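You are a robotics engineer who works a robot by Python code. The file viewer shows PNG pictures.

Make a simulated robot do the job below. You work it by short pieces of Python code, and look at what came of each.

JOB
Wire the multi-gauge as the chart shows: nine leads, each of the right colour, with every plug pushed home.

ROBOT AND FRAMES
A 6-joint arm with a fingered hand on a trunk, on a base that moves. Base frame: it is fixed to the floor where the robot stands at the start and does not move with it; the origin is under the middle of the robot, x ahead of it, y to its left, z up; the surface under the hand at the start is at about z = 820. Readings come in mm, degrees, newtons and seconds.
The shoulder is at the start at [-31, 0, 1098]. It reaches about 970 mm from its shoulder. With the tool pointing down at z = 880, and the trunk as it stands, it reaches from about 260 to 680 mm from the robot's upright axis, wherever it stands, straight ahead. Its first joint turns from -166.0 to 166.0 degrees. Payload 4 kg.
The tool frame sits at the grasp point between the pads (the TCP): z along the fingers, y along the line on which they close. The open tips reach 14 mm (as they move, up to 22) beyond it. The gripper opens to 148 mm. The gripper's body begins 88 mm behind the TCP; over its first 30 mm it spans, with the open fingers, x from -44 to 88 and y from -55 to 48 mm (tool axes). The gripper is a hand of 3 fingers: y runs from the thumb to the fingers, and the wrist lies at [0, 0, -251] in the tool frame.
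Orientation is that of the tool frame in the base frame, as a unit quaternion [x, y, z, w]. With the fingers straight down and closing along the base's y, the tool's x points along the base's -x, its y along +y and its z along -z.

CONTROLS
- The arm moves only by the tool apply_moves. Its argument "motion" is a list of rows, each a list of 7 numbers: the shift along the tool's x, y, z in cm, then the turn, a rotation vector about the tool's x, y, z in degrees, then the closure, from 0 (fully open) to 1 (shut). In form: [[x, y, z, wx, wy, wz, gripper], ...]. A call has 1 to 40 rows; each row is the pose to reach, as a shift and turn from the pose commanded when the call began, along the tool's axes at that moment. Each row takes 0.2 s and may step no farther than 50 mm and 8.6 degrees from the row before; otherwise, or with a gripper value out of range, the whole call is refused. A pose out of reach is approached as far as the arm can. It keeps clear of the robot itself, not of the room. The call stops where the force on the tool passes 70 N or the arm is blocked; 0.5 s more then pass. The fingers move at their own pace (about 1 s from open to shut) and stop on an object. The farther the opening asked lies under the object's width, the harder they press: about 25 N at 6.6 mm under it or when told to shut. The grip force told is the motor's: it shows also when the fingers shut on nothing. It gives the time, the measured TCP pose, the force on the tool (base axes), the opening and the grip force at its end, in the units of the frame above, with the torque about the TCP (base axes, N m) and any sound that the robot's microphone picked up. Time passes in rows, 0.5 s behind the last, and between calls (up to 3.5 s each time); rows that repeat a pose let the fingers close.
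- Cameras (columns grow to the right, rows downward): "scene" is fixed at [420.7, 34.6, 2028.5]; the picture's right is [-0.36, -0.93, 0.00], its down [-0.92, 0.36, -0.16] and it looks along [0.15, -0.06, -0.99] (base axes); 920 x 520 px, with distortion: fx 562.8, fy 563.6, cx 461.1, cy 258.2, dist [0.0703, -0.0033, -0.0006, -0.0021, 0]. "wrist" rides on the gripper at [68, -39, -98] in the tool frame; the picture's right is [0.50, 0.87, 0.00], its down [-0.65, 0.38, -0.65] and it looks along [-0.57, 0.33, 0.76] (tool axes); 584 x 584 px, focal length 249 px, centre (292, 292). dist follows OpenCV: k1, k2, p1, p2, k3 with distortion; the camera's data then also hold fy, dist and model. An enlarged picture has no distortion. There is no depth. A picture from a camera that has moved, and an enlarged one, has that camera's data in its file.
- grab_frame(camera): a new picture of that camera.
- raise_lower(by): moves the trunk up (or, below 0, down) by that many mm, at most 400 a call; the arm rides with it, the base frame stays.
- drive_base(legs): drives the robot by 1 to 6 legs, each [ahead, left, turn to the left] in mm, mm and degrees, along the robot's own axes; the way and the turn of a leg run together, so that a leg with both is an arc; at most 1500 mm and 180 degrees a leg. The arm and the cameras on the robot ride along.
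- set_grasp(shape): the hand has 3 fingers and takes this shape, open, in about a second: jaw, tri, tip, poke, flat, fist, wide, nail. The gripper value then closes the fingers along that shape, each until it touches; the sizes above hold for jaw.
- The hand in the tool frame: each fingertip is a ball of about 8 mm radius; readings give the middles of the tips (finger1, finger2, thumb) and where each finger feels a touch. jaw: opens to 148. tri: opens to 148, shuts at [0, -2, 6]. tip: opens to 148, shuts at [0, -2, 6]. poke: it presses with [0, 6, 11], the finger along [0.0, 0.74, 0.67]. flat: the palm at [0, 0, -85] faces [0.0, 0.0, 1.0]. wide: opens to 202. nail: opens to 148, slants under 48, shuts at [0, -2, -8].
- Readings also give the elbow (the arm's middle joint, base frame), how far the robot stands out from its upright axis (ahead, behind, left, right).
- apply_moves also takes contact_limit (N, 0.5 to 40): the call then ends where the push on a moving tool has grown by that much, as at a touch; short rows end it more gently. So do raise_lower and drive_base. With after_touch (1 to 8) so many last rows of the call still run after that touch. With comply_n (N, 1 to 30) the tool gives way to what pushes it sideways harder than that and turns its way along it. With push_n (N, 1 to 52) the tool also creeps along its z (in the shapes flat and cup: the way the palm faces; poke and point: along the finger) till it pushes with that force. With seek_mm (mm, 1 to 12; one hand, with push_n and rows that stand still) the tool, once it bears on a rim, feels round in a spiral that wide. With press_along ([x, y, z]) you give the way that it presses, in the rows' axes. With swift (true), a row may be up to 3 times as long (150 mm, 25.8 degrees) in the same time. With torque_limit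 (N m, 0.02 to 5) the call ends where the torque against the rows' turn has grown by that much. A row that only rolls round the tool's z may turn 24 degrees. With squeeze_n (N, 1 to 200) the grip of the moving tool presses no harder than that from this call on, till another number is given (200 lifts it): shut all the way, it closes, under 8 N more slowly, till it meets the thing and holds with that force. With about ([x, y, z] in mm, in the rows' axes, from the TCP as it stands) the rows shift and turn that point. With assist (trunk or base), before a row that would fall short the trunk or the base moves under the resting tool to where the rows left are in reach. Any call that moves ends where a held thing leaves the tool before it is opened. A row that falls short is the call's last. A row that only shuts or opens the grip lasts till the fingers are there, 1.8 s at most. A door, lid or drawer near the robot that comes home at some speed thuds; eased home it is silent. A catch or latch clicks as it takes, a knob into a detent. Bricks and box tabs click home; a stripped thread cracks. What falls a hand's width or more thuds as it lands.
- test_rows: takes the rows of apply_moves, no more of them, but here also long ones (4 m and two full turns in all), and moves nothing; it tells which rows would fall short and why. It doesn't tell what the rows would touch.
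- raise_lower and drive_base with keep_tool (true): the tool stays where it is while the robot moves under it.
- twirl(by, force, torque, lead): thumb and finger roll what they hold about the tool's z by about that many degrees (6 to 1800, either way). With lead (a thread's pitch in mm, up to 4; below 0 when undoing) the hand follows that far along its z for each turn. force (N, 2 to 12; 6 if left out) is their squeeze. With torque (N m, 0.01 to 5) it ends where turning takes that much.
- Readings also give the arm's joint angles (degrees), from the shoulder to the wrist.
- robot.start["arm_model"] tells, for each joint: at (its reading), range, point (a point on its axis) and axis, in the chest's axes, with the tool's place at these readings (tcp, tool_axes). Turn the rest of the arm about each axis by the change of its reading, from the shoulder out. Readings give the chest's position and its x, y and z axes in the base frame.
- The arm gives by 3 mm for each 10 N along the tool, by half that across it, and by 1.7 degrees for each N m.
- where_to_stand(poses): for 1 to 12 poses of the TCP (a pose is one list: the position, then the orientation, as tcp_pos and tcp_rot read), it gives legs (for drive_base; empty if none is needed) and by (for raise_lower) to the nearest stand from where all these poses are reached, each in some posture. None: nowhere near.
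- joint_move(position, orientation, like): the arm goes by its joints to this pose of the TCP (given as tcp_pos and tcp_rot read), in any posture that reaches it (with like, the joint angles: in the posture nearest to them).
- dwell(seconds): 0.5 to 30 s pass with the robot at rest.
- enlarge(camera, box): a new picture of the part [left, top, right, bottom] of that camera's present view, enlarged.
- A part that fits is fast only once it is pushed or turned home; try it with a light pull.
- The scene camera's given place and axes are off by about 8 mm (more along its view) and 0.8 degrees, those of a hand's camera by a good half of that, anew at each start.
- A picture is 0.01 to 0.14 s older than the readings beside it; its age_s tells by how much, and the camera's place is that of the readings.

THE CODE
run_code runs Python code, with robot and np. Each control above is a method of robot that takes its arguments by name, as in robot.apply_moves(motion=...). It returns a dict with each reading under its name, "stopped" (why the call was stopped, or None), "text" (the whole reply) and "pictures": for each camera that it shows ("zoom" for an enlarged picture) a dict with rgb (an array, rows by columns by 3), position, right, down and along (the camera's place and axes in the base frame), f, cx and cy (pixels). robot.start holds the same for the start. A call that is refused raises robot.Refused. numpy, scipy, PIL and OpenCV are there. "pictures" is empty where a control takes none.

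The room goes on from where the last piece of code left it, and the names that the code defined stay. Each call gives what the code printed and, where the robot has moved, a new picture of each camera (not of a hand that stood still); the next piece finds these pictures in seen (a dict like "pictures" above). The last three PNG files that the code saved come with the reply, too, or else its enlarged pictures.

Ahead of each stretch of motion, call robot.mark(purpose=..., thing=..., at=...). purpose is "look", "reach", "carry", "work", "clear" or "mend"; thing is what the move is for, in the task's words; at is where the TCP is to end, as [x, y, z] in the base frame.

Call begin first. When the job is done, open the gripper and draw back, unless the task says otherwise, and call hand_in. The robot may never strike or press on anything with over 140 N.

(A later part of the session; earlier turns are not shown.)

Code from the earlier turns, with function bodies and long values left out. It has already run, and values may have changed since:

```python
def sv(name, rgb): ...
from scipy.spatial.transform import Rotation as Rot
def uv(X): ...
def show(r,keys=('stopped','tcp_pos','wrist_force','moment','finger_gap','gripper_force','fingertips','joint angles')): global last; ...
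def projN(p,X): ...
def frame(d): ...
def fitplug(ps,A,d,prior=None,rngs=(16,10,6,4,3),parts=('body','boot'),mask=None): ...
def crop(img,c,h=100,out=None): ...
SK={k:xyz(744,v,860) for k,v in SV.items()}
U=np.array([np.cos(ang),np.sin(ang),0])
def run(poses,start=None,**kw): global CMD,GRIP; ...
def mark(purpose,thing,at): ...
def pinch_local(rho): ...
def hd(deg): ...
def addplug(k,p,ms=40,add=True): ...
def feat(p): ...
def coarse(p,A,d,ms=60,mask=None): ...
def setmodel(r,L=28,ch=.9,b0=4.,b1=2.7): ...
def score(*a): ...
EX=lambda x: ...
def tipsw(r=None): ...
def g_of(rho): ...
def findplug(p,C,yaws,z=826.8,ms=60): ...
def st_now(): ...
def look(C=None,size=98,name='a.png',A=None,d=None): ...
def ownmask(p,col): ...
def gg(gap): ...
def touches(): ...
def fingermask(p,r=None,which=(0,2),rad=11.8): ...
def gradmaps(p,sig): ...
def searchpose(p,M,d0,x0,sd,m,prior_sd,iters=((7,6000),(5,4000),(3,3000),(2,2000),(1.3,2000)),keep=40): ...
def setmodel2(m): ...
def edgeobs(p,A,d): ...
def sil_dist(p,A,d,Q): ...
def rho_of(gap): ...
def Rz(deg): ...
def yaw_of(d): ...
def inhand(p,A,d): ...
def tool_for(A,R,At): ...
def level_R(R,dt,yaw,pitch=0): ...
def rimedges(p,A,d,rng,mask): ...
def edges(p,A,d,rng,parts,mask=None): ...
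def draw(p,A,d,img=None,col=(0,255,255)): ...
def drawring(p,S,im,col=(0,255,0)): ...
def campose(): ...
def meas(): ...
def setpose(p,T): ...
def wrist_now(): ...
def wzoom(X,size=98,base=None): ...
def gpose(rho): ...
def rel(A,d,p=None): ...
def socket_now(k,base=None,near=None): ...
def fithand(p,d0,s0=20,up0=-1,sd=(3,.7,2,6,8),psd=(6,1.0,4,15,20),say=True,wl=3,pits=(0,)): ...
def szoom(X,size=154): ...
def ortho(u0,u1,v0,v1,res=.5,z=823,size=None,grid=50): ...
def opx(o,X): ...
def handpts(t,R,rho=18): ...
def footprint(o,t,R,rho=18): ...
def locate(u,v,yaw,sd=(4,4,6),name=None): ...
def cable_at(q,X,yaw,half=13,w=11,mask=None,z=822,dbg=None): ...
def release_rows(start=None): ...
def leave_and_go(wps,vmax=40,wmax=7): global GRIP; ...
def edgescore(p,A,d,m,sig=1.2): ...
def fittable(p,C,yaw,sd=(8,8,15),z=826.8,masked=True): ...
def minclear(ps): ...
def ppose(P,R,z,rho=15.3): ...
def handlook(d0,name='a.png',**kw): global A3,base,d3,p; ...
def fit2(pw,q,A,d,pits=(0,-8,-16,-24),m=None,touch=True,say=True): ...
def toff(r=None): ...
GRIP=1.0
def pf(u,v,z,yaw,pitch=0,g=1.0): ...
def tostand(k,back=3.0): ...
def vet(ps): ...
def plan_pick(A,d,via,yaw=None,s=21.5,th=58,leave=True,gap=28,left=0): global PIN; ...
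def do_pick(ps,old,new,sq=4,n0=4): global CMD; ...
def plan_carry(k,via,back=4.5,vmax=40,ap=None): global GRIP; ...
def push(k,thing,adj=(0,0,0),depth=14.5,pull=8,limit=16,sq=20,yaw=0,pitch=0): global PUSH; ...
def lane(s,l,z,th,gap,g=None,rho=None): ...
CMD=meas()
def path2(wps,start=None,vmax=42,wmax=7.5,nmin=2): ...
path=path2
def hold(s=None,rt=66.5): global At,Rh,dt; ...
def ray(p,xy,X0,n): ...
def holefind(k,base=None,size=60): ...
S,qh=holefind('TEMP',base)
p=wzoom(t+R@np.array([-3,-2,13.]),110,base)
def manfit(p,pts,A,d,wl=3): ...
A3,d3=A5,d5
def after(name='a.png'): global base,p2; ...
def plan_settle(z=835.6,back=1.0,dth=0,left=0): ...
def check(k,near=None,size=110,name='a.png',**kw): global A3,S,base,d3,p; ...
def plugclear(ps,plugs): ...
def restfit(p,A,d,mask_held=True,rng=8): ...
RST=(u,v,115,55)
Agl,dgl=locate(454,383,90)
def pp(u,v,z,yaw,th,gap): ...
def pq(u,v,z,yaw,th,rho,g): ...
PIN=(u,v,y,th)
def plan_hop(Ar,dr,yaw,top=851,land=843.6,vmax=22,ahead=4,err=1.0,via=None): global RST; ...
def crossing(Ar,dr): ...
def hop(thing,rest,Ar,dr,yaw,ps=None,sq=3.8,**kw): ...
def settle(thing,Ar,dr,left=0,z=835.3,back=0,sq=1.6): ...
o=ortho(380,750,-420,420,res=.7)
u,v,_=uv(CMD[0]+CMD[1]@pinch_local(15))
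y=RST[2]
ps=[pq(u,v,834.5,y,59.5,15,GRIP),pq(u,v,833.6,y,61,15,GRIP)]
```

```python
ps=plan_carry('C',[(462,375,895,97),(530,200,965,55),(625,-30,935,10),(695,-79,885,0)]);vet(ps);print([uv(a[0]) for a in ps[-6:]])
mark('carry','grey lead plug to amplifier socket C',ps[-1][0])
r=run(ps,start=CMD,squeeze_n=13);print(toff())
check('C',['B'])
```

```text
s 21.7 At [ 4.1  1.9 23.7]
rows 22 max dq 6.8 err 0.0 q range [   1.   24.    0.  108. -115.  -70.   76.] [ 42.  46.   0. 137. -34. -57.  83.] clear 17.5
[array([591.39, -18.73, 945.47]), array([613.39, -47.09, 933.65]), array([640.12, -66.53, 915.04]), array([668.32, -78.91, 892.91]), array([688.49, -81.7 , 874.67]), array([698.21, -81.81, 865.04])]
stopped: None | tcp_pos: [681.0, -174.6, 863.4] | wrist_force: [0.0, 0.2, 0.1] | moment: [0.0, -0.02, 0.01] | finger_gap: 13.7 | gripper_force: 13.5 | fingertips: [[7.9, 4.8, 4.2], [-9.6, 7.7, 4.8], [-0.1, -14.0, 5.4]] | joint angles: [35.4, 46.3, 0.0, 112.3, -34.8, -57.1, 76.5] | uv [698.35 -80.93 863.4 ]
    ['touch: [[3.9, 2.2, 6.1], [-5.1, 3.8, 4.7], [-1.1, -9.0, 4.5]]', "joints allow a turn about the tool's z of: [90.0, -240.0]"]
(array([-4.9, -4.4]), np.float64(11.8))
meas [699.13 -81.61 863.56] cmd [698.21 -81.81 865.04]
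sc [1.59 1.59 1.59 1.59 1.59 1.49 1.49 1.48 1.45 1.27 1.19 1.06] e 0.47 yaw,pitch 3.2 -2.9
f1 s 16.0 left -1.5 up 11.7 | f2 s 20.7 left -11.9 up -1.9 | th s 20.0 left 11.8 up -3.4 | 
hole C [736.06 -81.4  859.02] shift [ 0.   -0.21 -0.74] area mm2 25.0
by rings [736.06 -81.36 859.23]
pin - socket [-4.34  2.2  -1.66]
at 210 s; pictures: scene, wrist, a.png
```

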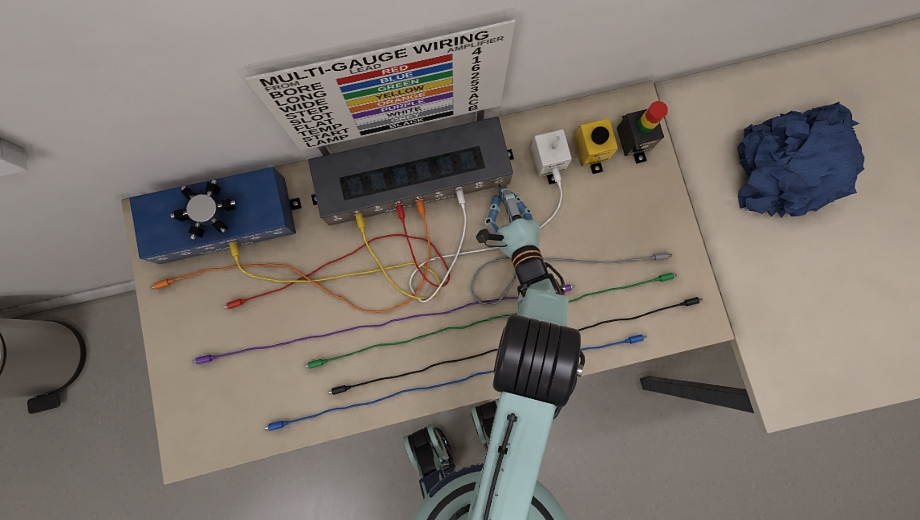

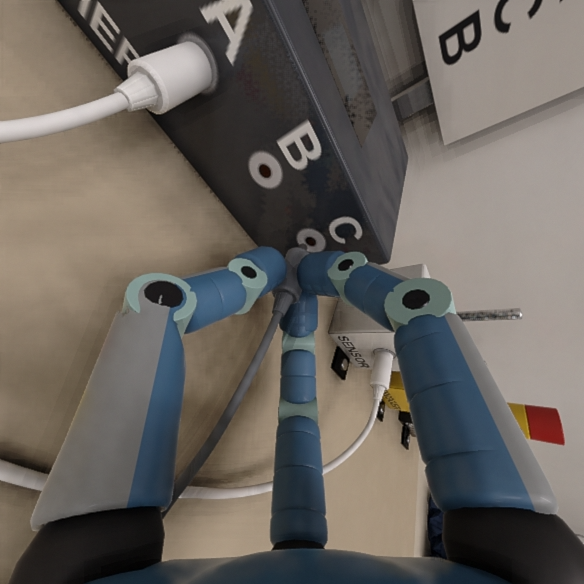

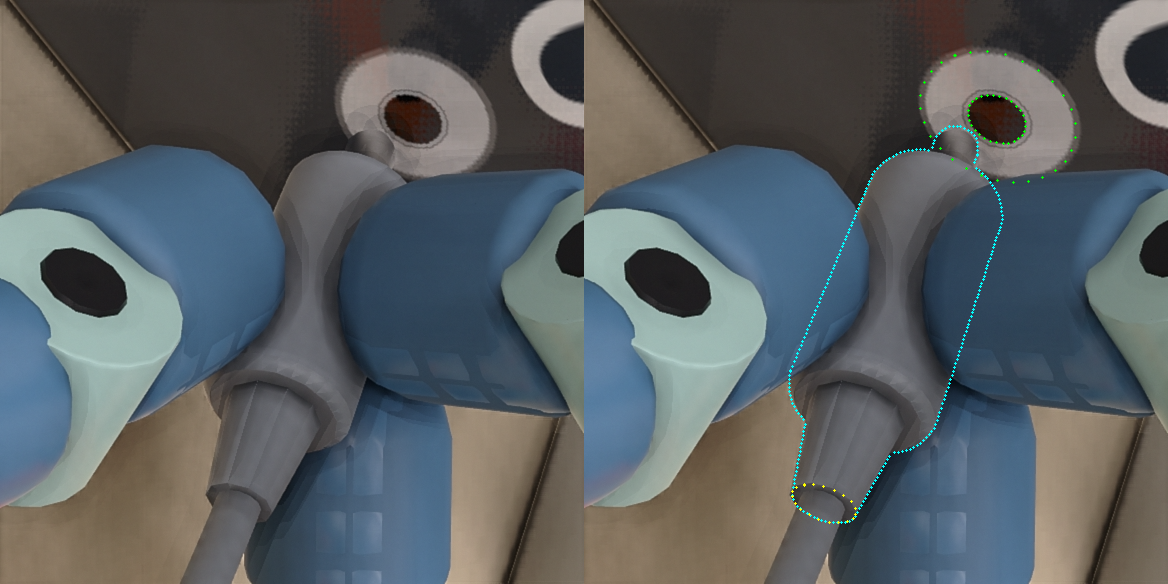

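```python
r=push('C','grey lead plug, press into amplifier socket C',pull=7.0,sq=17)
after()
o=ortho(300,800,-490,730,res=.8);sv('map.png',o['im'])
```

```text
stopped: None | tcp_pos: [694.5, -177.6, 866.0] | wrist_force: [3.4, -1.1, 0.2] | moment: [0.01, -0.04, 0.01] | finger_gap: 14.6 | gripper_force: 17.6 | fingertips: [[7.8, 5.1, 3.8], [-9.6, 7.7, 4.8], [0.3, -12.9, 4.9]] | joint angles: [33.2, 47.9, 0.0, 111.5, -27.5, -59.9, 74.2] | uv [712.13 -82.08 866.  ]
    ['mean force: [3.01, -0.16, -0.06]', 'touch: [[4.0, 1.8, 6.4], [-7.4, 3.7, 3.5], [-0.8, -8.9, 4.3]]', "joints allow a turn about the tool's z of: [90.0, -240.0]", 'heard: snap']
force uvz [ 3.52 -0.63  0.2 ] (array([-1.8, -3.3]), np.float64(11.4))
pin - socket [9.11 0.22 0.97] e 0.55 meas-cmd [ 2.31  0.64 -0.07]
at 212 s; pictures: scene, wrist, a.png, map.png
```

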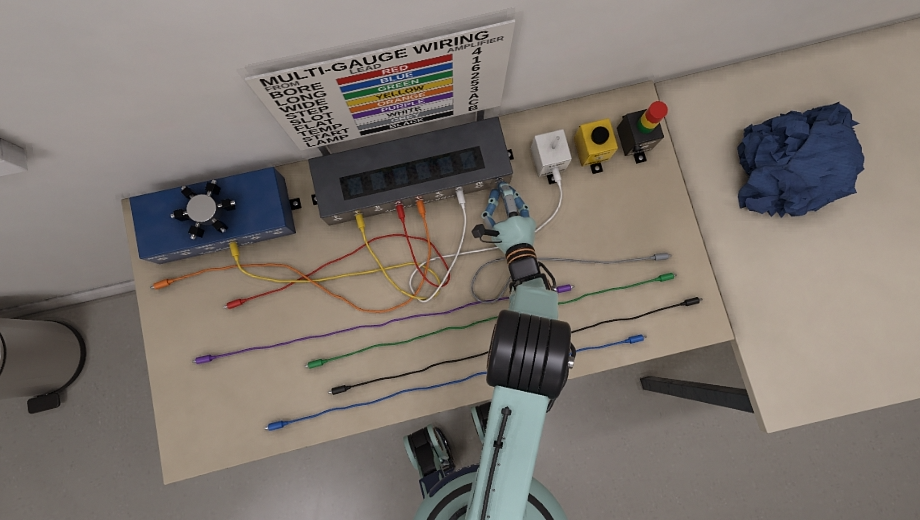

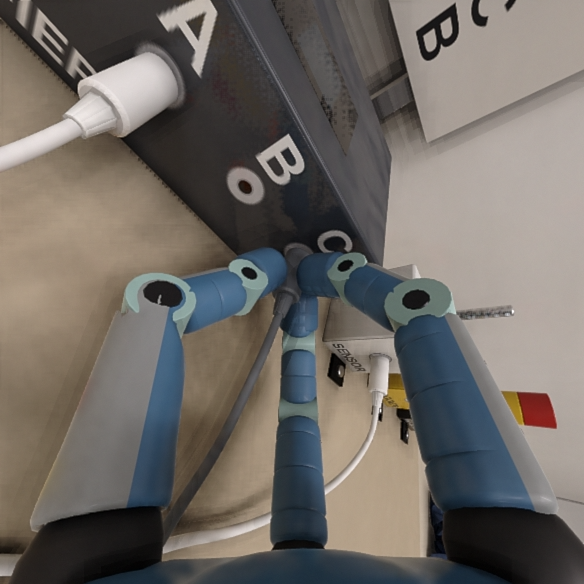

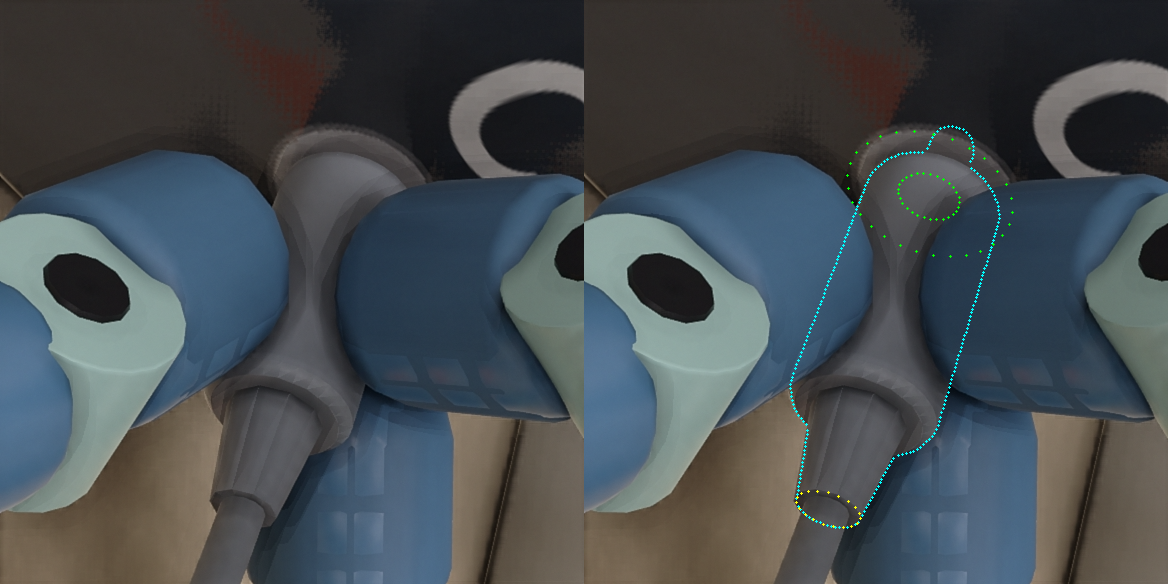

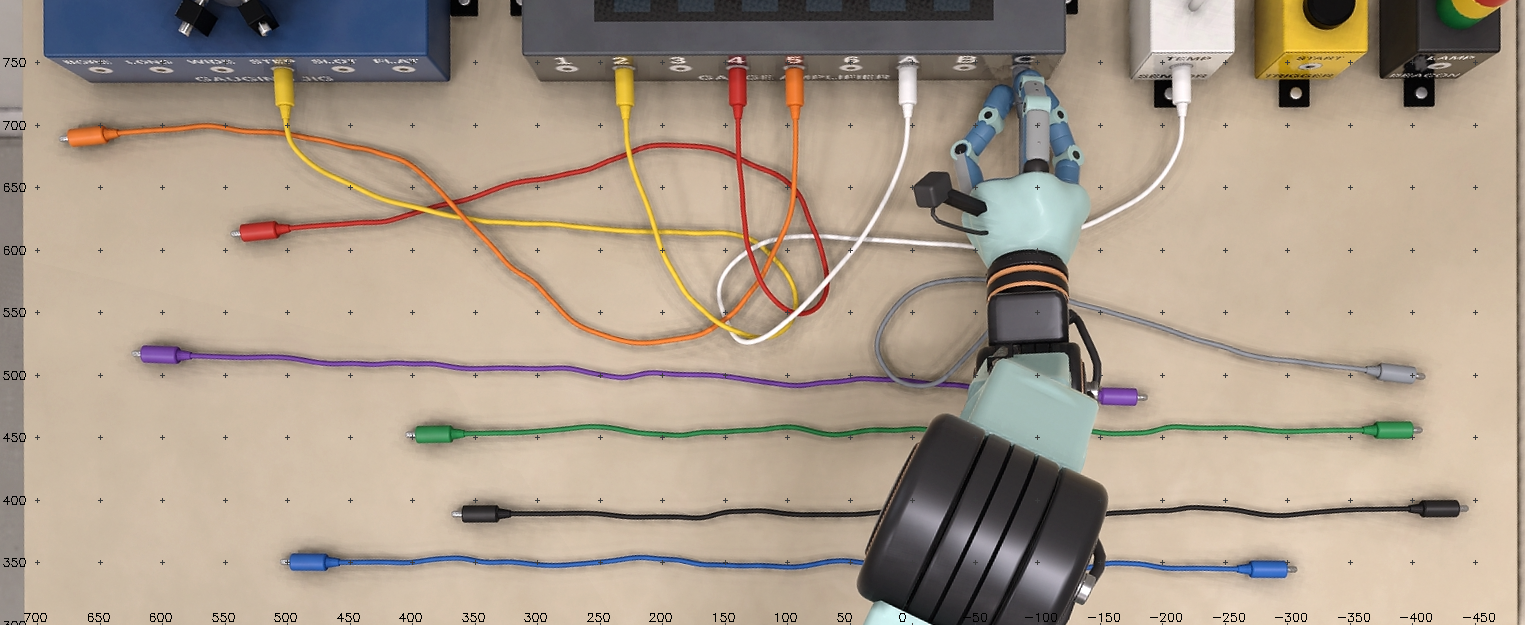

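```python
Ae,de=locate(501,-386,-96,name='b.png');Agr,dgr=locate(456,-382,-90)
ps=plan_pick(Ae,de,[pp(620,-150,915,-25,60,29),pp(520,-330,885,-82,58,27)],s=22,th=58,gap=27);vet(ps);c=plugclear(ps,[(Agr,dgr)]);print(c)
if c>1:
    r=do_pick(ps,'grey lead plug in amplifier socket C','grey lead, other plug')
    handlook(de,s0=21,up0=1)
```

```text
plug front [ 499.72 -398.69  826.8 ] yaw -96.7 sc 2.24 e 0.43
plug front [ 456.4 -396.2  826.8] yaw -89.6 sc 3.34 e 0.61
rows 25 max dq 10.1 err 0.0 q range [ 33.  30.   0.  95. -29. -60.  31.] [ 40.  52.   0. 127.  85. -39.  75.] clear 2.7
5.5
stopped: None | tcp_pos: [680.0, -176.4, 885.4] | wrist_force: [1.0, 0.0, -0.8] | moment: [-0.03, -0.03, -0.02] | finger_gap: 28.4 | gripper_force: 0.0 | fingertips: [[18.7, 11.1, 6.0], [-19.3, 11.2, 5.5], [-0.2, -22.4, 6.4]] | joint angles: [34.3, 44.2, 0.0, 115.2, -28.7, -59.9, 74.6] | uv [697.61 -82.85 885.4 ]
    ["joints allow a turn about the tool's z of: [90.0, -240.0]"]
stopped: None | tcp_pos: [448.3, -439.7, 836.7] | wrist_force: [0.5, -0.3, 6.4] | moment: [0.03, 0.05, -0.03] | finger_gap: 20.6 | gripper_force: 4.2 | fingertips: [[11.0, 6.5, 3.0], [-10.0, 8.3, 3.9], [0.5, -15.1, 4.3]] | joint angles: [40.1, 51.7, 0.0, 94.9, 83.4, -44.2, 33.0] | uv [ 503.63 -375.05  836.7 ]
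    ['touch: [-, [-31.4, 13.7, -5.5], [-3.5, -13.6, 9.8]]', "joints allow a turn about the tool's z of: [140.0, -200.0]"]
(array([ 5.4, 10.9]), np.float64(12.8))
meas [ 503.05 -375.22  836.14] cmd [ 501.92 -375.68  836.43]
fit sc [1.78] e 0.62 pin [ 500.51 -406.34  827.44] yaw,pitch [-96.54  -0.62] s,left,up [21.64  0.48  1.55]
f1 s 12.2 left -1.6 up 17.6 | f2 s 20.5 left -12.9 up 1.8 | th s 21.6 left 12.7 up 0.8 |
at 218 s; pictures: scene, wrist, b.png, a.png
```

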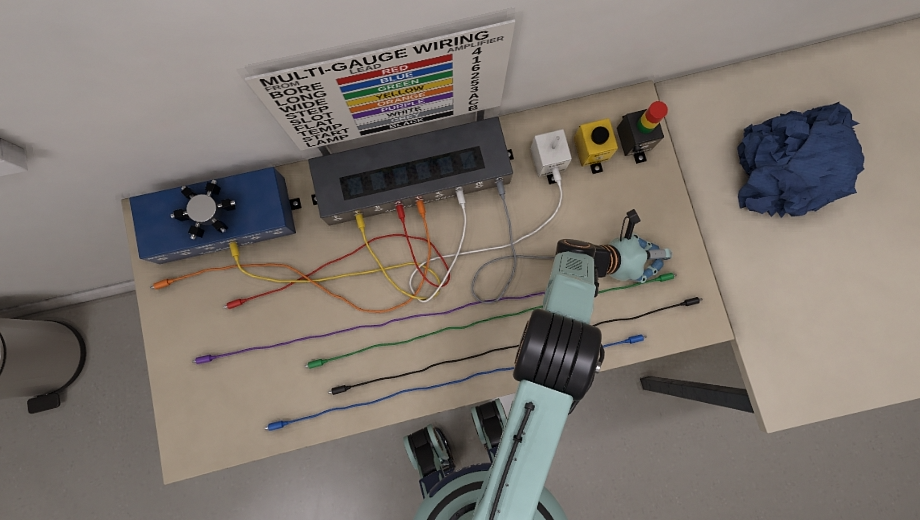

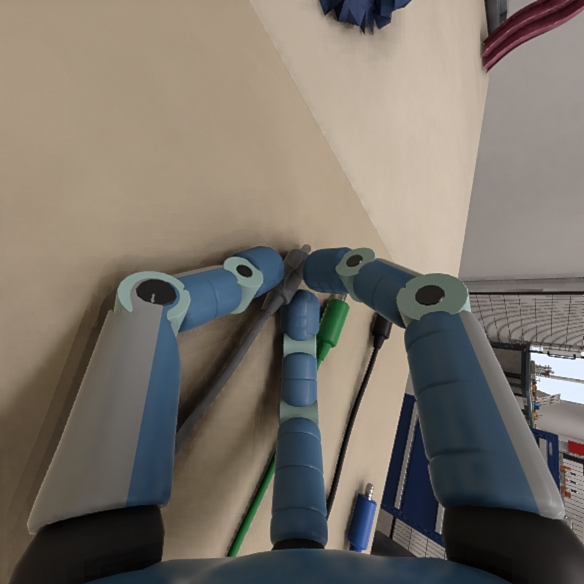

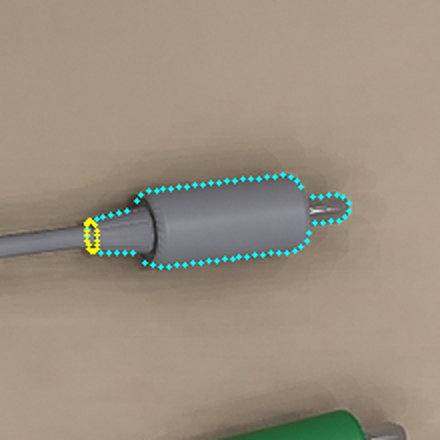

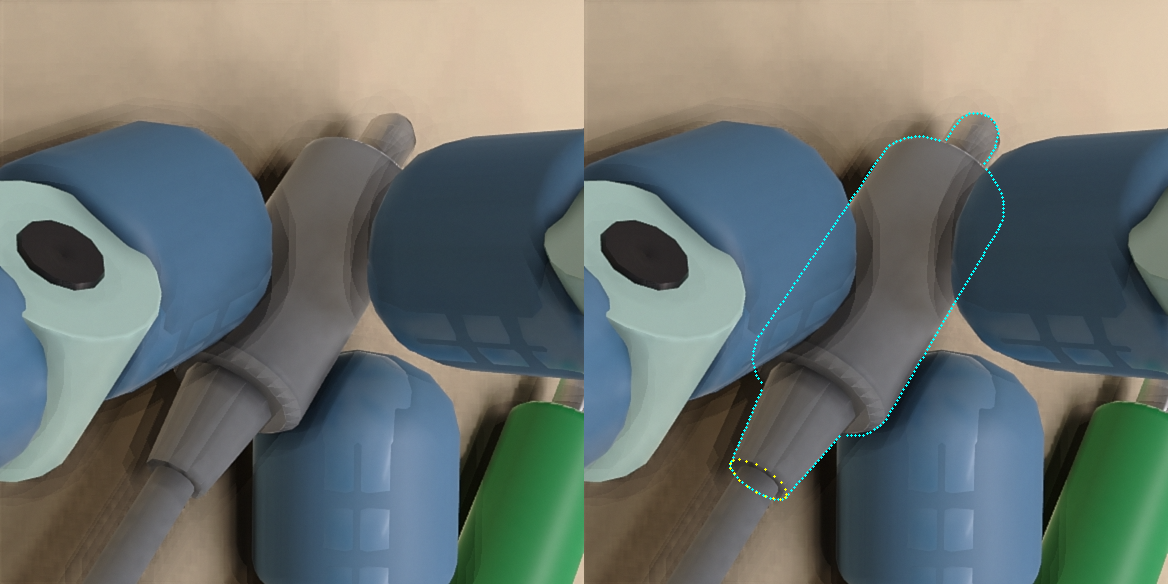

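```python
def settle(thing,Ar,dr,left=0,z=833.9,back=0,sq=1.6,th2=60.5):
    u,v,yaw,th=RST;b=uv(hd(yaw));l=uv(hd(yaw+90));z0=uv(CMD[0]+CMD[1]@pinch_local(15))[2]
    ps=[pq(u-b[0]*back*f+l[0]*left,v-b[1]*back*f+l[1]*left,z0+(z-z0)*f,yaw,th+(th2-th)*max(0,2*f-1),15,GRIP) for f in (.12,.45,.75,1)]
    mark('work',thing+', slide the fingers lower on it',ps[-1][0])
    r=run(ps,start=CMD,squeeze_n=sq);print(toff())
    handlook(d3*[1,1,0]/np.hypot(*d3[:2]),s0=20.5,up0=6,sd=(3,.7,2.5,6,6),pits=(0,6,-5))
    sv('a.png',np.hstack([p['rgb'],draw(p,Ar,dr,draw(p,A3,d3),(255,0,255))]))
e,s=hop('grey lead plug','green plug',Agr,dgr,-112,top=850,err=0.5,vmax=18)
```

```text
rows 8 max dq 5.0 err 0.0 q range [ 40.  50.   0.  91.  84. -52.  25.] [ 42.  52.   0.  95. 101. -45.  32.] clear 151.7
stopped: None | tcp_pos: [398.3, -443.9, 851.9] | wrist_force: [-0.3, -0.1, 0.5] | moment: [-0.05, 0.01, 0.01] | finger_gap: 19.2 | gripper_force: 3.0 | fingertips: [[10.2, 6.9, 4.2], [-12.2, 8.5, 4.9], [0.3, -16.0, 5.5]] | joint angles: [41.7, 51.7, 0.0, 91.0, 100.3, -51.1, 25.8] | uv [ 454.66 -385.98  851.9 ]
    ['touch: [-, [-9.3, 2.5, 6.1], [-4.2, -10.0, 5.4]]', "joints allow a turn about the tool's z of: [140.0, -190.0]"]
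(array([1.5, 2. ]), np.float64(13.8))
meas [ 454.68 -386.37  851.54] cmd [ 454.29 -384.5   853.13]
fit sc [1.93 1.93] e 0.79 pin [ 443.2  -415.41  841.39] yaw,pitch [-114.24   -0.89] s,left,up [21.31  0.88  1.85]
f1 s 11.6 left -2.3 up 17.9 | f2 s 20.1 left -14.5 up 1.1 | th s 21.5 left 13.0 up 0.9 | 
s 20.8 crossing behind pinch 2.7 at rest s 11.4 angle 24.7 shift left -0.6
at 220 s; pictures: scene, wrist, b.png
```

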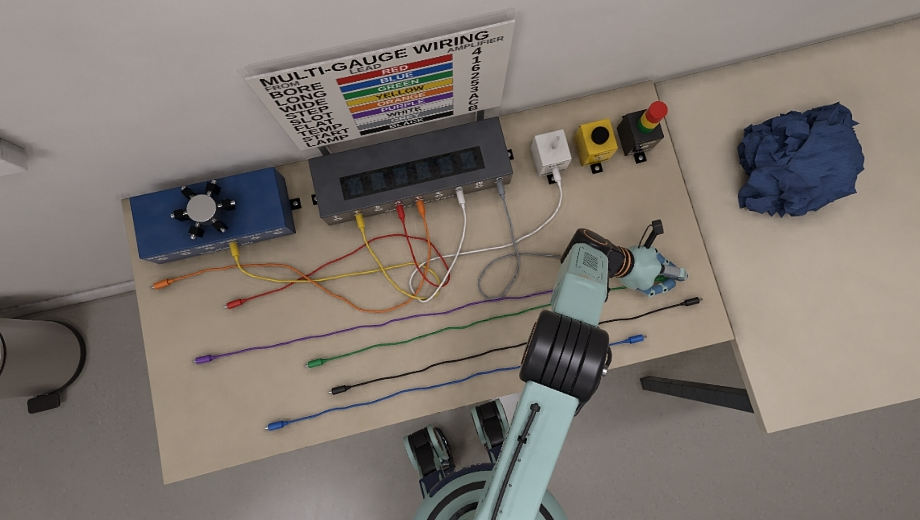

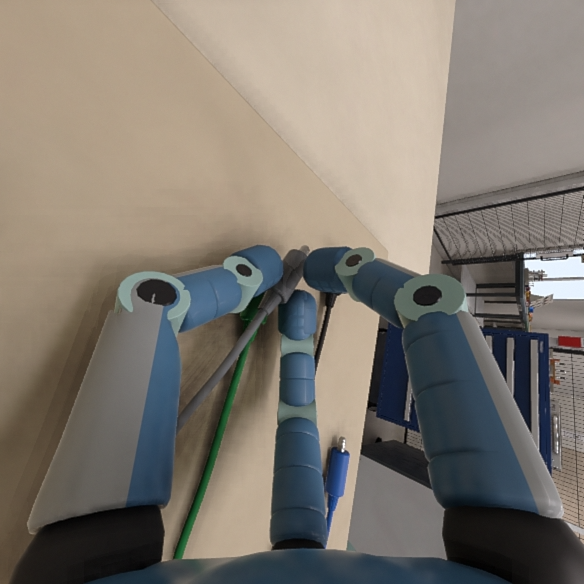

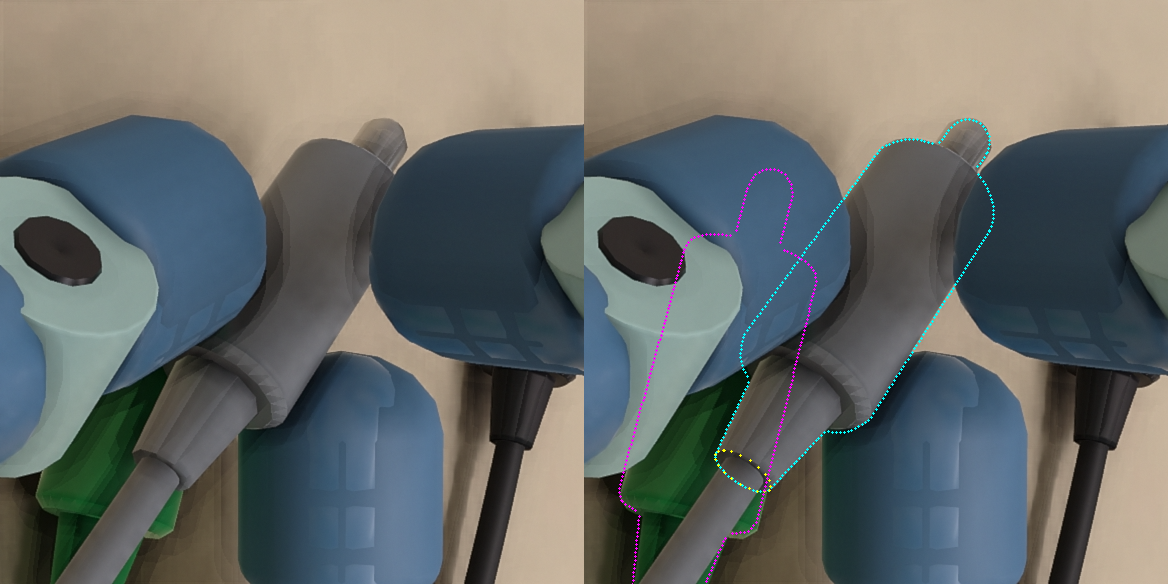

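```python
settle('grey lead plug',Agr,dgr,left=-.5,z=835)
```

```text
stopped: None | tcp_pos: [400.1, -442.2, 844.3] | wrist_force: [-0.5, 0.0, 0.6] | moment: [-0.03, 0.0, 0.0] | finger_gap: 17.5 | gripper_force: 1.3 | fingertips: [[13.3, 8.2, 4.9], [-12.2, 8.5, 4.9], [-1.0, -15.5, 4.8]] | joint angles: [41.0, 53.5, 0.0, 90.7, 98.0, -52.9, 28.9] | uv [ 456.21 -384.05  844.3 ]
    ['touch: [[7.4, 3.8, 7.7], [-6.1, 3.5, 3.1], [-2.0, -9.0, 5.0]]', "joints allow a turn about the tool's z of: [140.0, -200.0]"]
(array([-6.4, -3.5]), np.float64(13.2))
meas [ 455.24 -384.3   843.26] cmd [ 453.99 -383.93  844.47]
fit sc [1.89 1.88 1.89] e 0.84 pin [ 443.25 -415.06  839.3 ] yaw,pitch [-113.16   -3.98] s,left,up [22.6   0.43 10.03]
f1 s 12.1 left -1.8 up 13.5 | f2 s 21.4 left -14.0 up -6.9 | th s 23.2 left 12.4 up -7.5 |
at 221 s; pictures: scene, wrist, a.png
```

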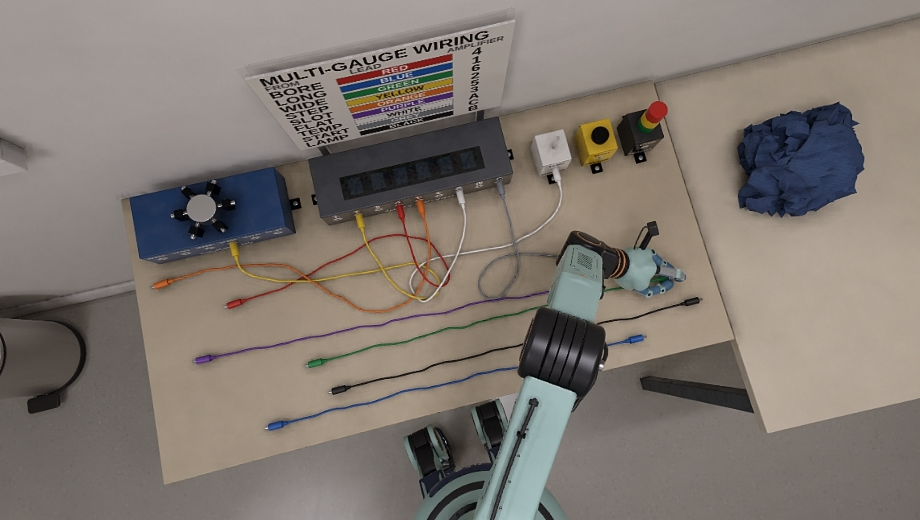

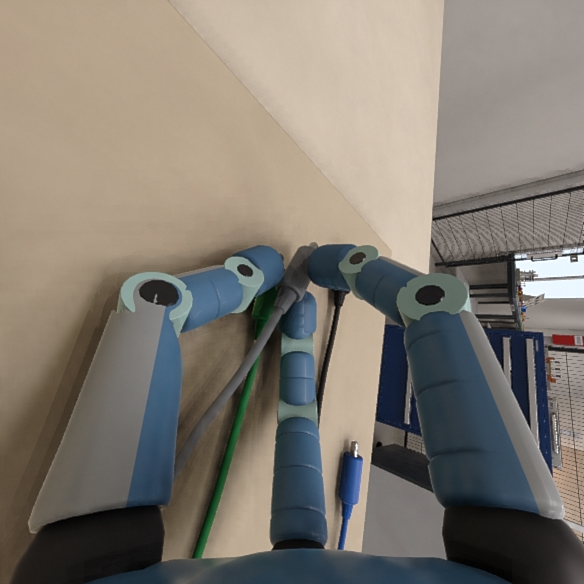

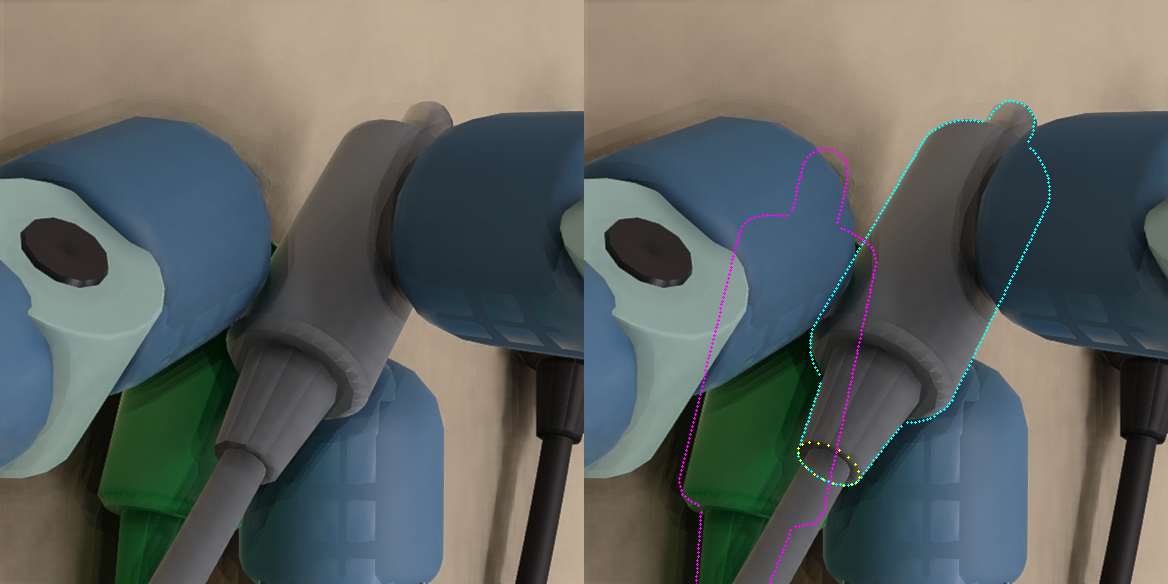

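```python
ps=plan_carry('START',[(475,-412,875,-88),(560,-375,888,-40),(660,-315,880,-5)],back=6);vet(ps);print([uv(a[0]) for a in ps[-6:]])
mark('carry','grey lead plug to the START socket',ps[-1][0])
r=run(ps,start=CMD,squeeze_n=13);print(toff())
check('START',None,sd=(2,.7,2,4,7),up0=6)
```

```text
s 21.9 At [ 4.2  2.  23.9]
rows 20 max dq 12.2 err 0.0 q range [ 41.  44.   0.  80. -67. -55.  28.] [ 60.  60.   0. 116.  98. -49. 102.] clear 19.6
[array([ 576.95, -338.99,  891.54]), array([ 595.81, -328.  ,  889.81]), array([ 621.47, -317.11,  887.03]), array([ 659.35, -310.07,  881.46]), array([ 686.37, -306.14,  873.88]), array([ 697.1 , -305.62,  865.04])]
stopped: None | tcp_pos: [650.8, -394.7, 865.5] | wrist_force: [1.0, 0.4, 0.2] | moment: [0.0, -0.02, -0.01] | finger_gap: 15.8 | gripper_force: 9.0 | fingertips: [[10.6, 6.8, 4.6], [-9.5, 7.7, 3.8], [0.4, -13.5, 3.5]] | joint angles: [54.7, 59.3, 0.0, 80.1, -66.6, -52.8, 102.8] | uv [ 698.19 -303.09  865.5 ]
    ['touch: [[6.0, 4.1, 6.7], [-5.0, 4.6, 3.9], [-1.2, -6.9, 4.6]]', "joints allow a turn about the tool's z of: [70.0, -270.0]"]
(array([-6.1, -1.9]), np.float64(11.7))
meas [ 697.88 -303.21  865.84] cmd [ 697.1  -305.62  865.04]
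sc [1.96 1.96 1.96 1.31 1.28 1.27 1.15 1.14 1.12 1.12 0.98 0.98] e 0.63 yaw,pitch -1.6 -8.3
f1 s 15.2 left -1.8 up 11.4 | f2 s 20.1 left -11.9 up -5.3 | th s 21.8 left 11.4 up -5.9 | 
hole START [ 736.63 -305.1   859.23] shift [ 0.   -0.16 -0.52] area mm2 24.6
pin - socket [-6.31  1.92  1.39]
at 226 s; pictures: scene, wrist, a.png
```

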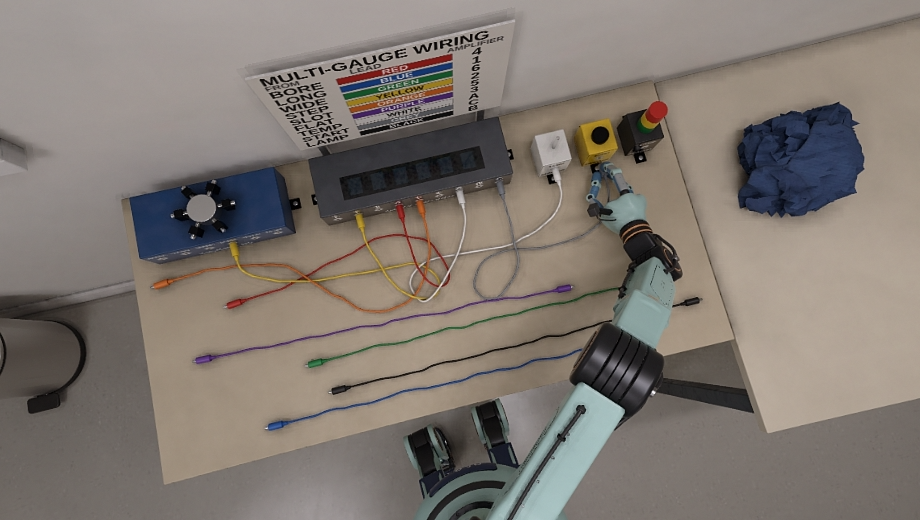

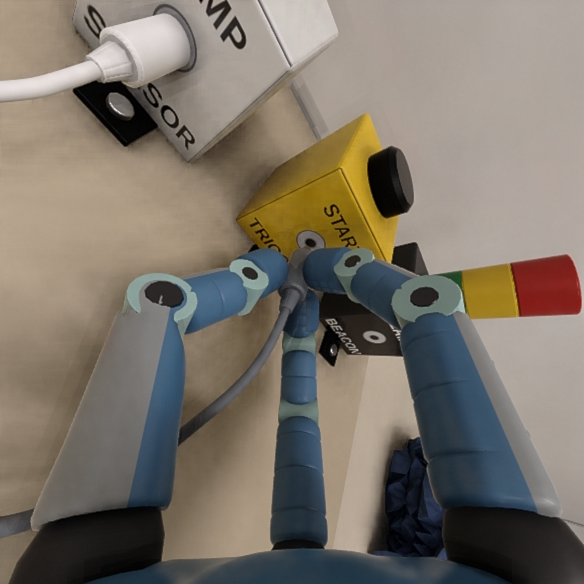

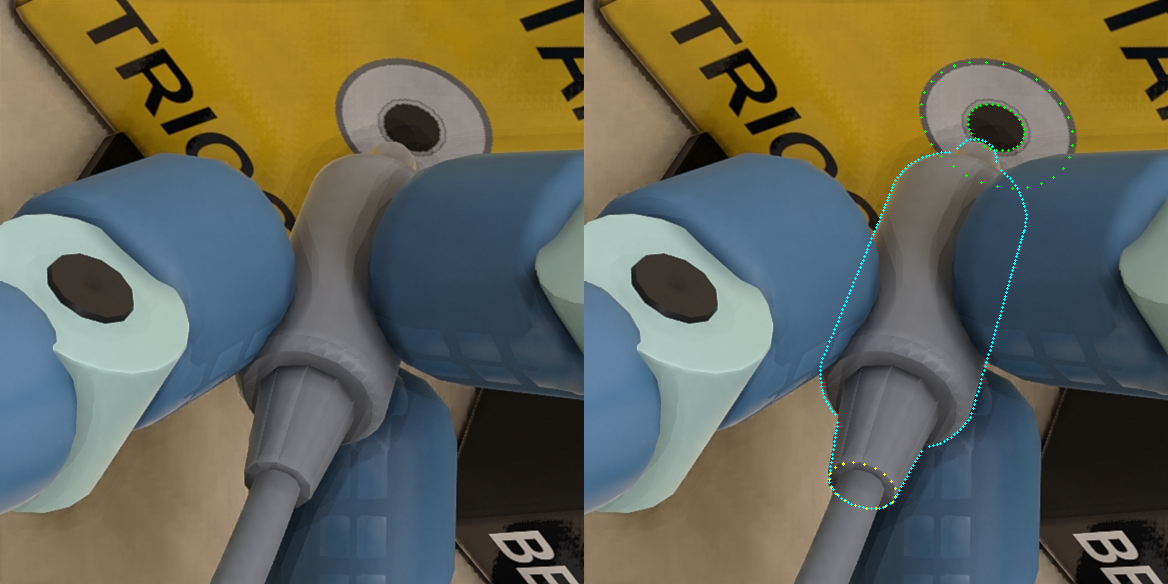

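```python
def adj():
    e=uv(p['tool'][0]-CMD[0]);return (0,.55*e[1],.45*e[2])
print(adj())
r=push('START','grey lead plug, press into the START socket',adj=adj(),pull=7.0,sq=14)
after()
o=ortho(300,800,-490,730,res=.8);sv('map.png',o['im'])
```

```text
(0, np.float64(1.322286302807386), np.float64(0.36079765378013917))
stopped: stopped in row 11: the force on the tool changed by as much as was asked; the commanded pose now lies on the row's line, as far along as the tool got | tcp_pos: [661.3, -399.0, 860.6] | wrist_force: [-4.7, 1.5, 1.8] | moment: [0.0, -0.08, 0.01] | finger_gap: 16.3 | gripper_force: 13.9 | fingertips: [[9.8, 6.4, 3.7], [-9.5, 7.7, 3.8], [0.4, -13.5, 3.5]] | joint angles: [54.8, 65.5, 0.0, 74.8, -61.4, -60.8, 98.1] | uv [ 709.17 -305.93  860.6 ]
    ['touch: [[6.2, 3.3, 6.6], [-5.3, 4.4, 3.3], [-1.1, -8.8, 4.5]]', "joints allow a turn about the tool's z of: [70.0, -270.0]", "stopped in row 11: the force on the tool changed by as much as was asked; the commanded pose now lies on the row's line, as far along as the tool got"]
force uvz [-4.86  0.85  1.8 ] (array([-6. , -1.4]), np.float64(11.7))
pin - socket [5.73 1.01 0.75] e 0.7 meas-cmd [-0.22  0.63 -0.26]
at 229 s; pictures: scene, wrist, a.png, map.png
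```

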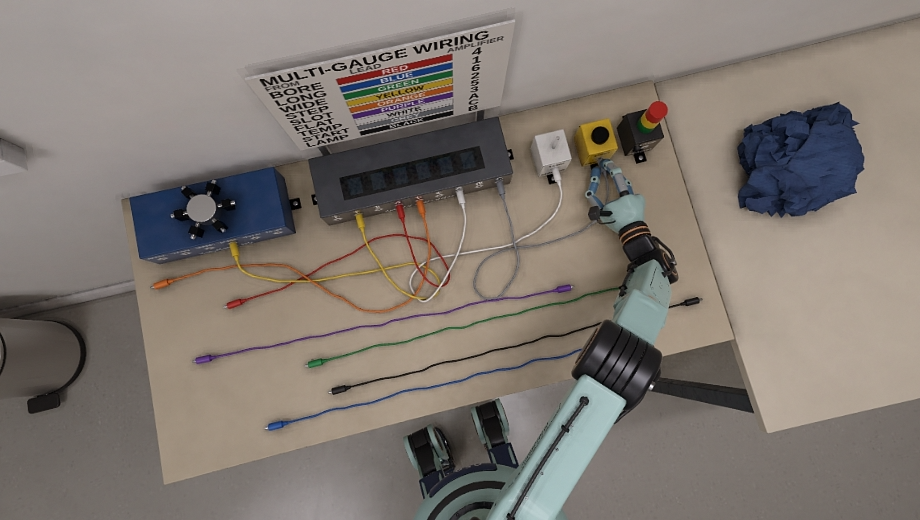

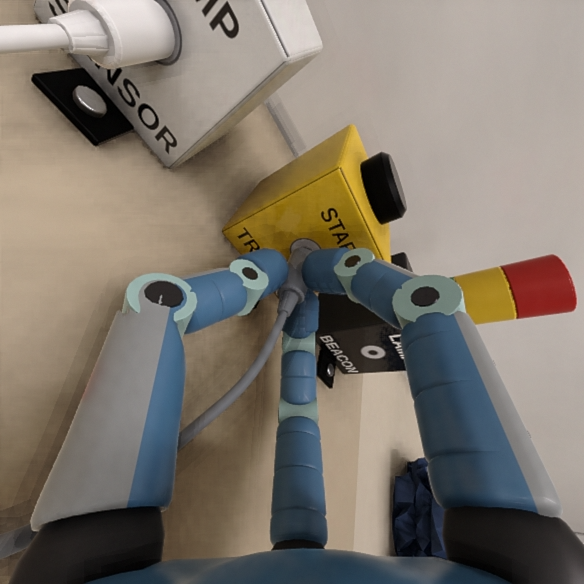

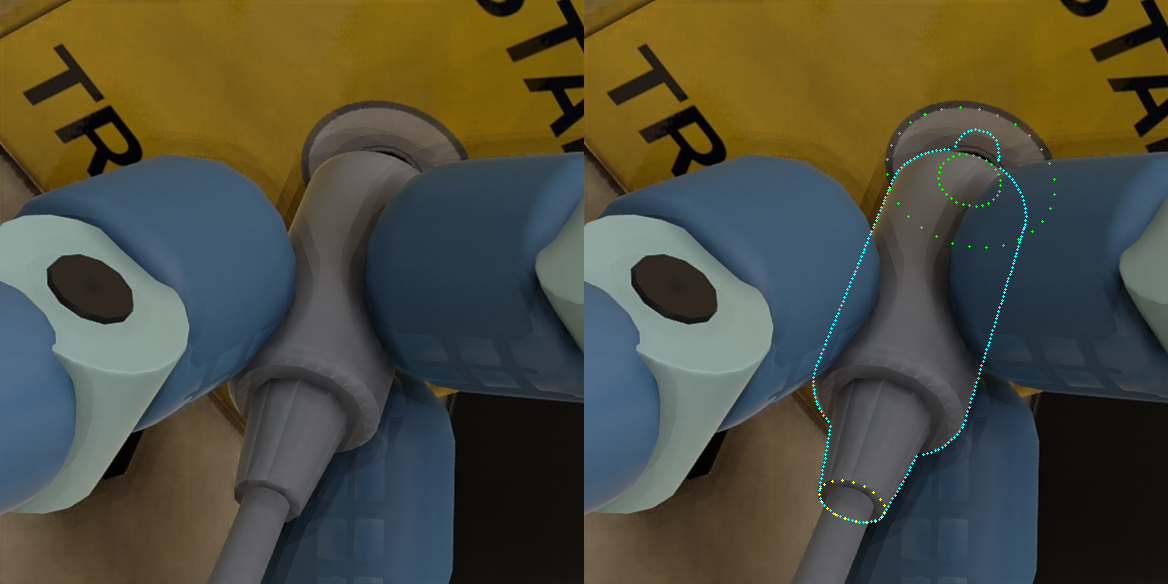

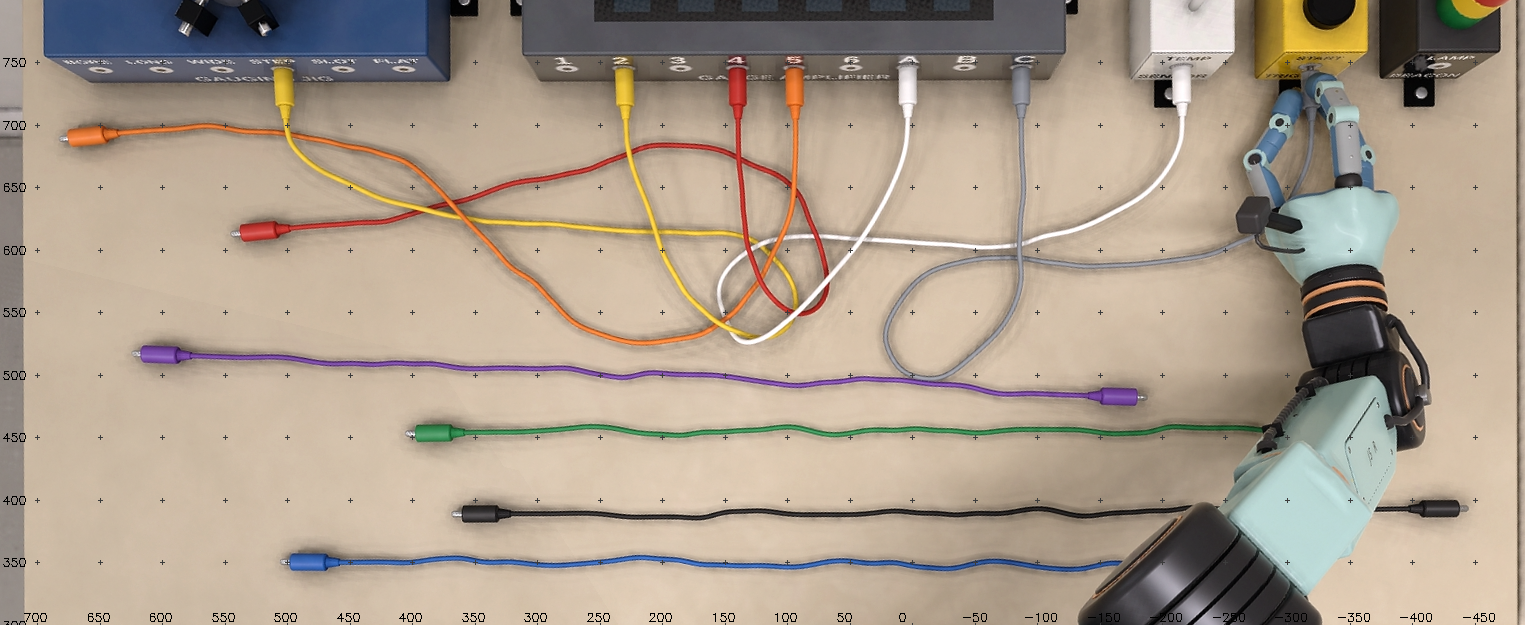

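```python
pold,Aold,dold,Sold=p,A3,d3,S
base=wrist_now();t,R=base['tool'];p=wzoom(t+R@np.array([-3,-2,13.]),110,base)
A3,d3=fithand(p,U,s0=20,up0=8,sd=(2,.7,2,4,5));rel(A3,d3,p)
print('pin-socket',uv(A3+9.8*d3-S),'meas',uv(t),'PUSH(9)',uv(PUSH(9)[0]),'rot err',np.round(np.degrees(Rot.from_matrix(R@PUSH(9)[1].T).as_rotvec()),1))
sv('a.png',np.hstack([p['rgb'],drawring(p,S,draw(p,A3,d3))]))
q=szoom(SK['START']-U*14);sv('b.png',crop(drawring(q,S,draw(q,A3,d3)),projN(q,SK['START']-U*14)[0],150,600))
print(last['text'])
```

```text
fit sc [1.77] e 0.64 pin [ 741.89 -301.61  863.07] yaw,pitch [7.49 9.06] s,left,up [21.45  0.47  8.24]
f1 s 14.4 left -2.5 up 10.2 | f2 s 21.8 left -12.0 up -4.9 | th s 20.7 left 11.3 up -5.8 | 
pin-socket [5.26 3.5  3.84] meas [ 710.29 -306.48  859.03] PUSH(9) [ 712.01 -307.11  859.29] rot err [-0.1 -0.1  0.4]
time_s: 228.6
tcp_pos: [661.3, -399.0, 860.6]
tcp_rot: [0.778, 0.154, 0.585, 0.166]
wrist_force: [-4.7, 1.5, 1.8]
moment: [0.0, -0.08, 0.01]
finger_gap: 16.3
gripper_force: 13.9
shape: jaw
fingertips: [[9.8, 6.4, 3.7], [-9.5, 7.7, 3.8], [0.4, -13.5, 3.5]]
touch: [[6.2, 3.3, 6.6], [-5.3, 4.4, 3.3], [-1.1, -8.8, 4.5]]
joint angles: [54.8, 65.5, 0.0, 74.8, -61.4, -60.8, 98.1]
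elbow: [320.1, -175.0, 1185.9]
joints allow a turn about the tool's z of: [70.0, -270.0]
trunk travel left (down, up): [-250.0, 67.0]
robot x, y, heading: [126.6, 118.1, -0.2]
stands out: [554.0, 293.0, 354.0, 565.0]
chest position: [66.0, 115.9, 1102.0]
chest axes: [[0.9881, -0.0022, -0.1536], [0.0021, 1.0, -0.0003], [0.1536, 0.0, 0.9881]]
stopped in row 11: the force on the tool changed by as much as was asked; the commanded pose now lies on the row's line, as far along as the tool got
at 229 s; pictures: a.png, b.png
```

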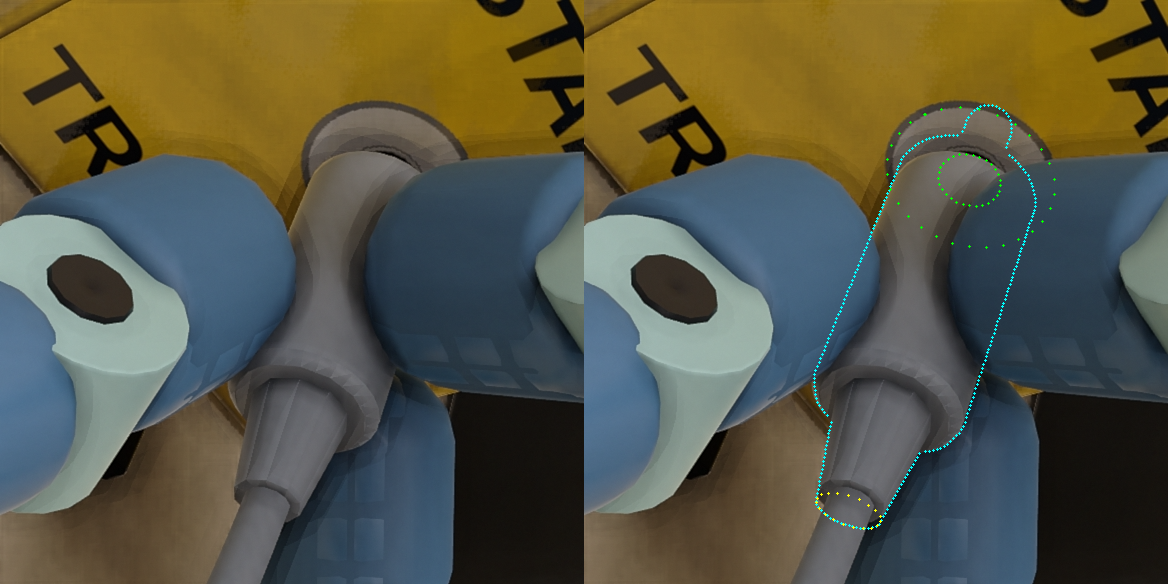

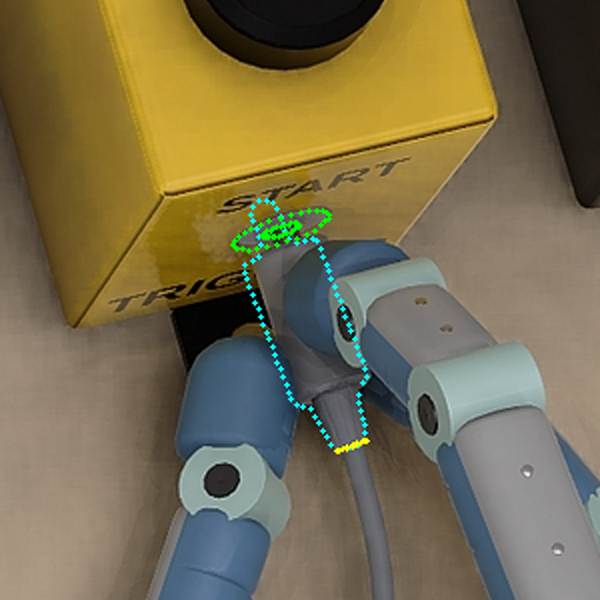

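```python
A_,d_=inhand(pold,Aold,dold);m=fingermask(p)
A3,d3,e=fitplug([p],t+R@A_,R@d_,prior=lambda A,d:np.array([((A-t-R@A_)@frame(d)[0])*3]),rngs=(7,5,3),parts=('body','boot','rim'),mask=m)
print(uv(A3+9.8*d3-S),yaw_of(d3),np.degrees(np.arcsin(d3[2])))
CMD=PUSH(8.8)[:2]
ps=[PUSH(x) for x in (11.5,14,15.7,17,18,18,14,10,9,9,9)]
mark('work','grey lead plug, press into the START socket',PUSH(18)[0])
r=run(ps,start=CMD,squeeze_n=22,contact_limit=19);print('force uvz',uv(np.array(r['wrist_force'])),toff())
after()
```

```text
[5.69 1.01 0.76] 2.821491317103929 3.5921835497396994
stopped: None | tcp_pos: [664.3, -400.0, 860.3] | wrist_force: [2.7, 1.1, 2.1] | moment: [-0.01, -0.08, 0.02] | finger_gap: 16.4 | gripper_force: 22.2 | fingertips: [[9.3, 6.6, 4.5], [-8.0, 7.7, 3.8], [-0.3, -12.1, 3.7]] | joint angles: [54.7, 65.7, 0.0, 74.3, -61.3, -60.6, 98.3] | uv [ 712.28 -306.52  860.3 ]
    ['mean force: [1.57, 1.11, 2.58]', 'touch: [[5.7, 6.0, 5.6], [-4.9, 5.4, 2.3], [0.4, -7.8, 3.0]]', "joints allow a turn about the tool's z of: [70.0, -270.0]", 'heard: snap']
force uvz [2.53 1.45 2.1 ] (array([-6.9, -8.5]), np.float64(10.6))
pin - socket [8.06 0.85 0.92] e 0.71 meas-cmd [ 1.16 -0.01  0.17]
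at 231 s; pictures: scene, wrist, a.png
```

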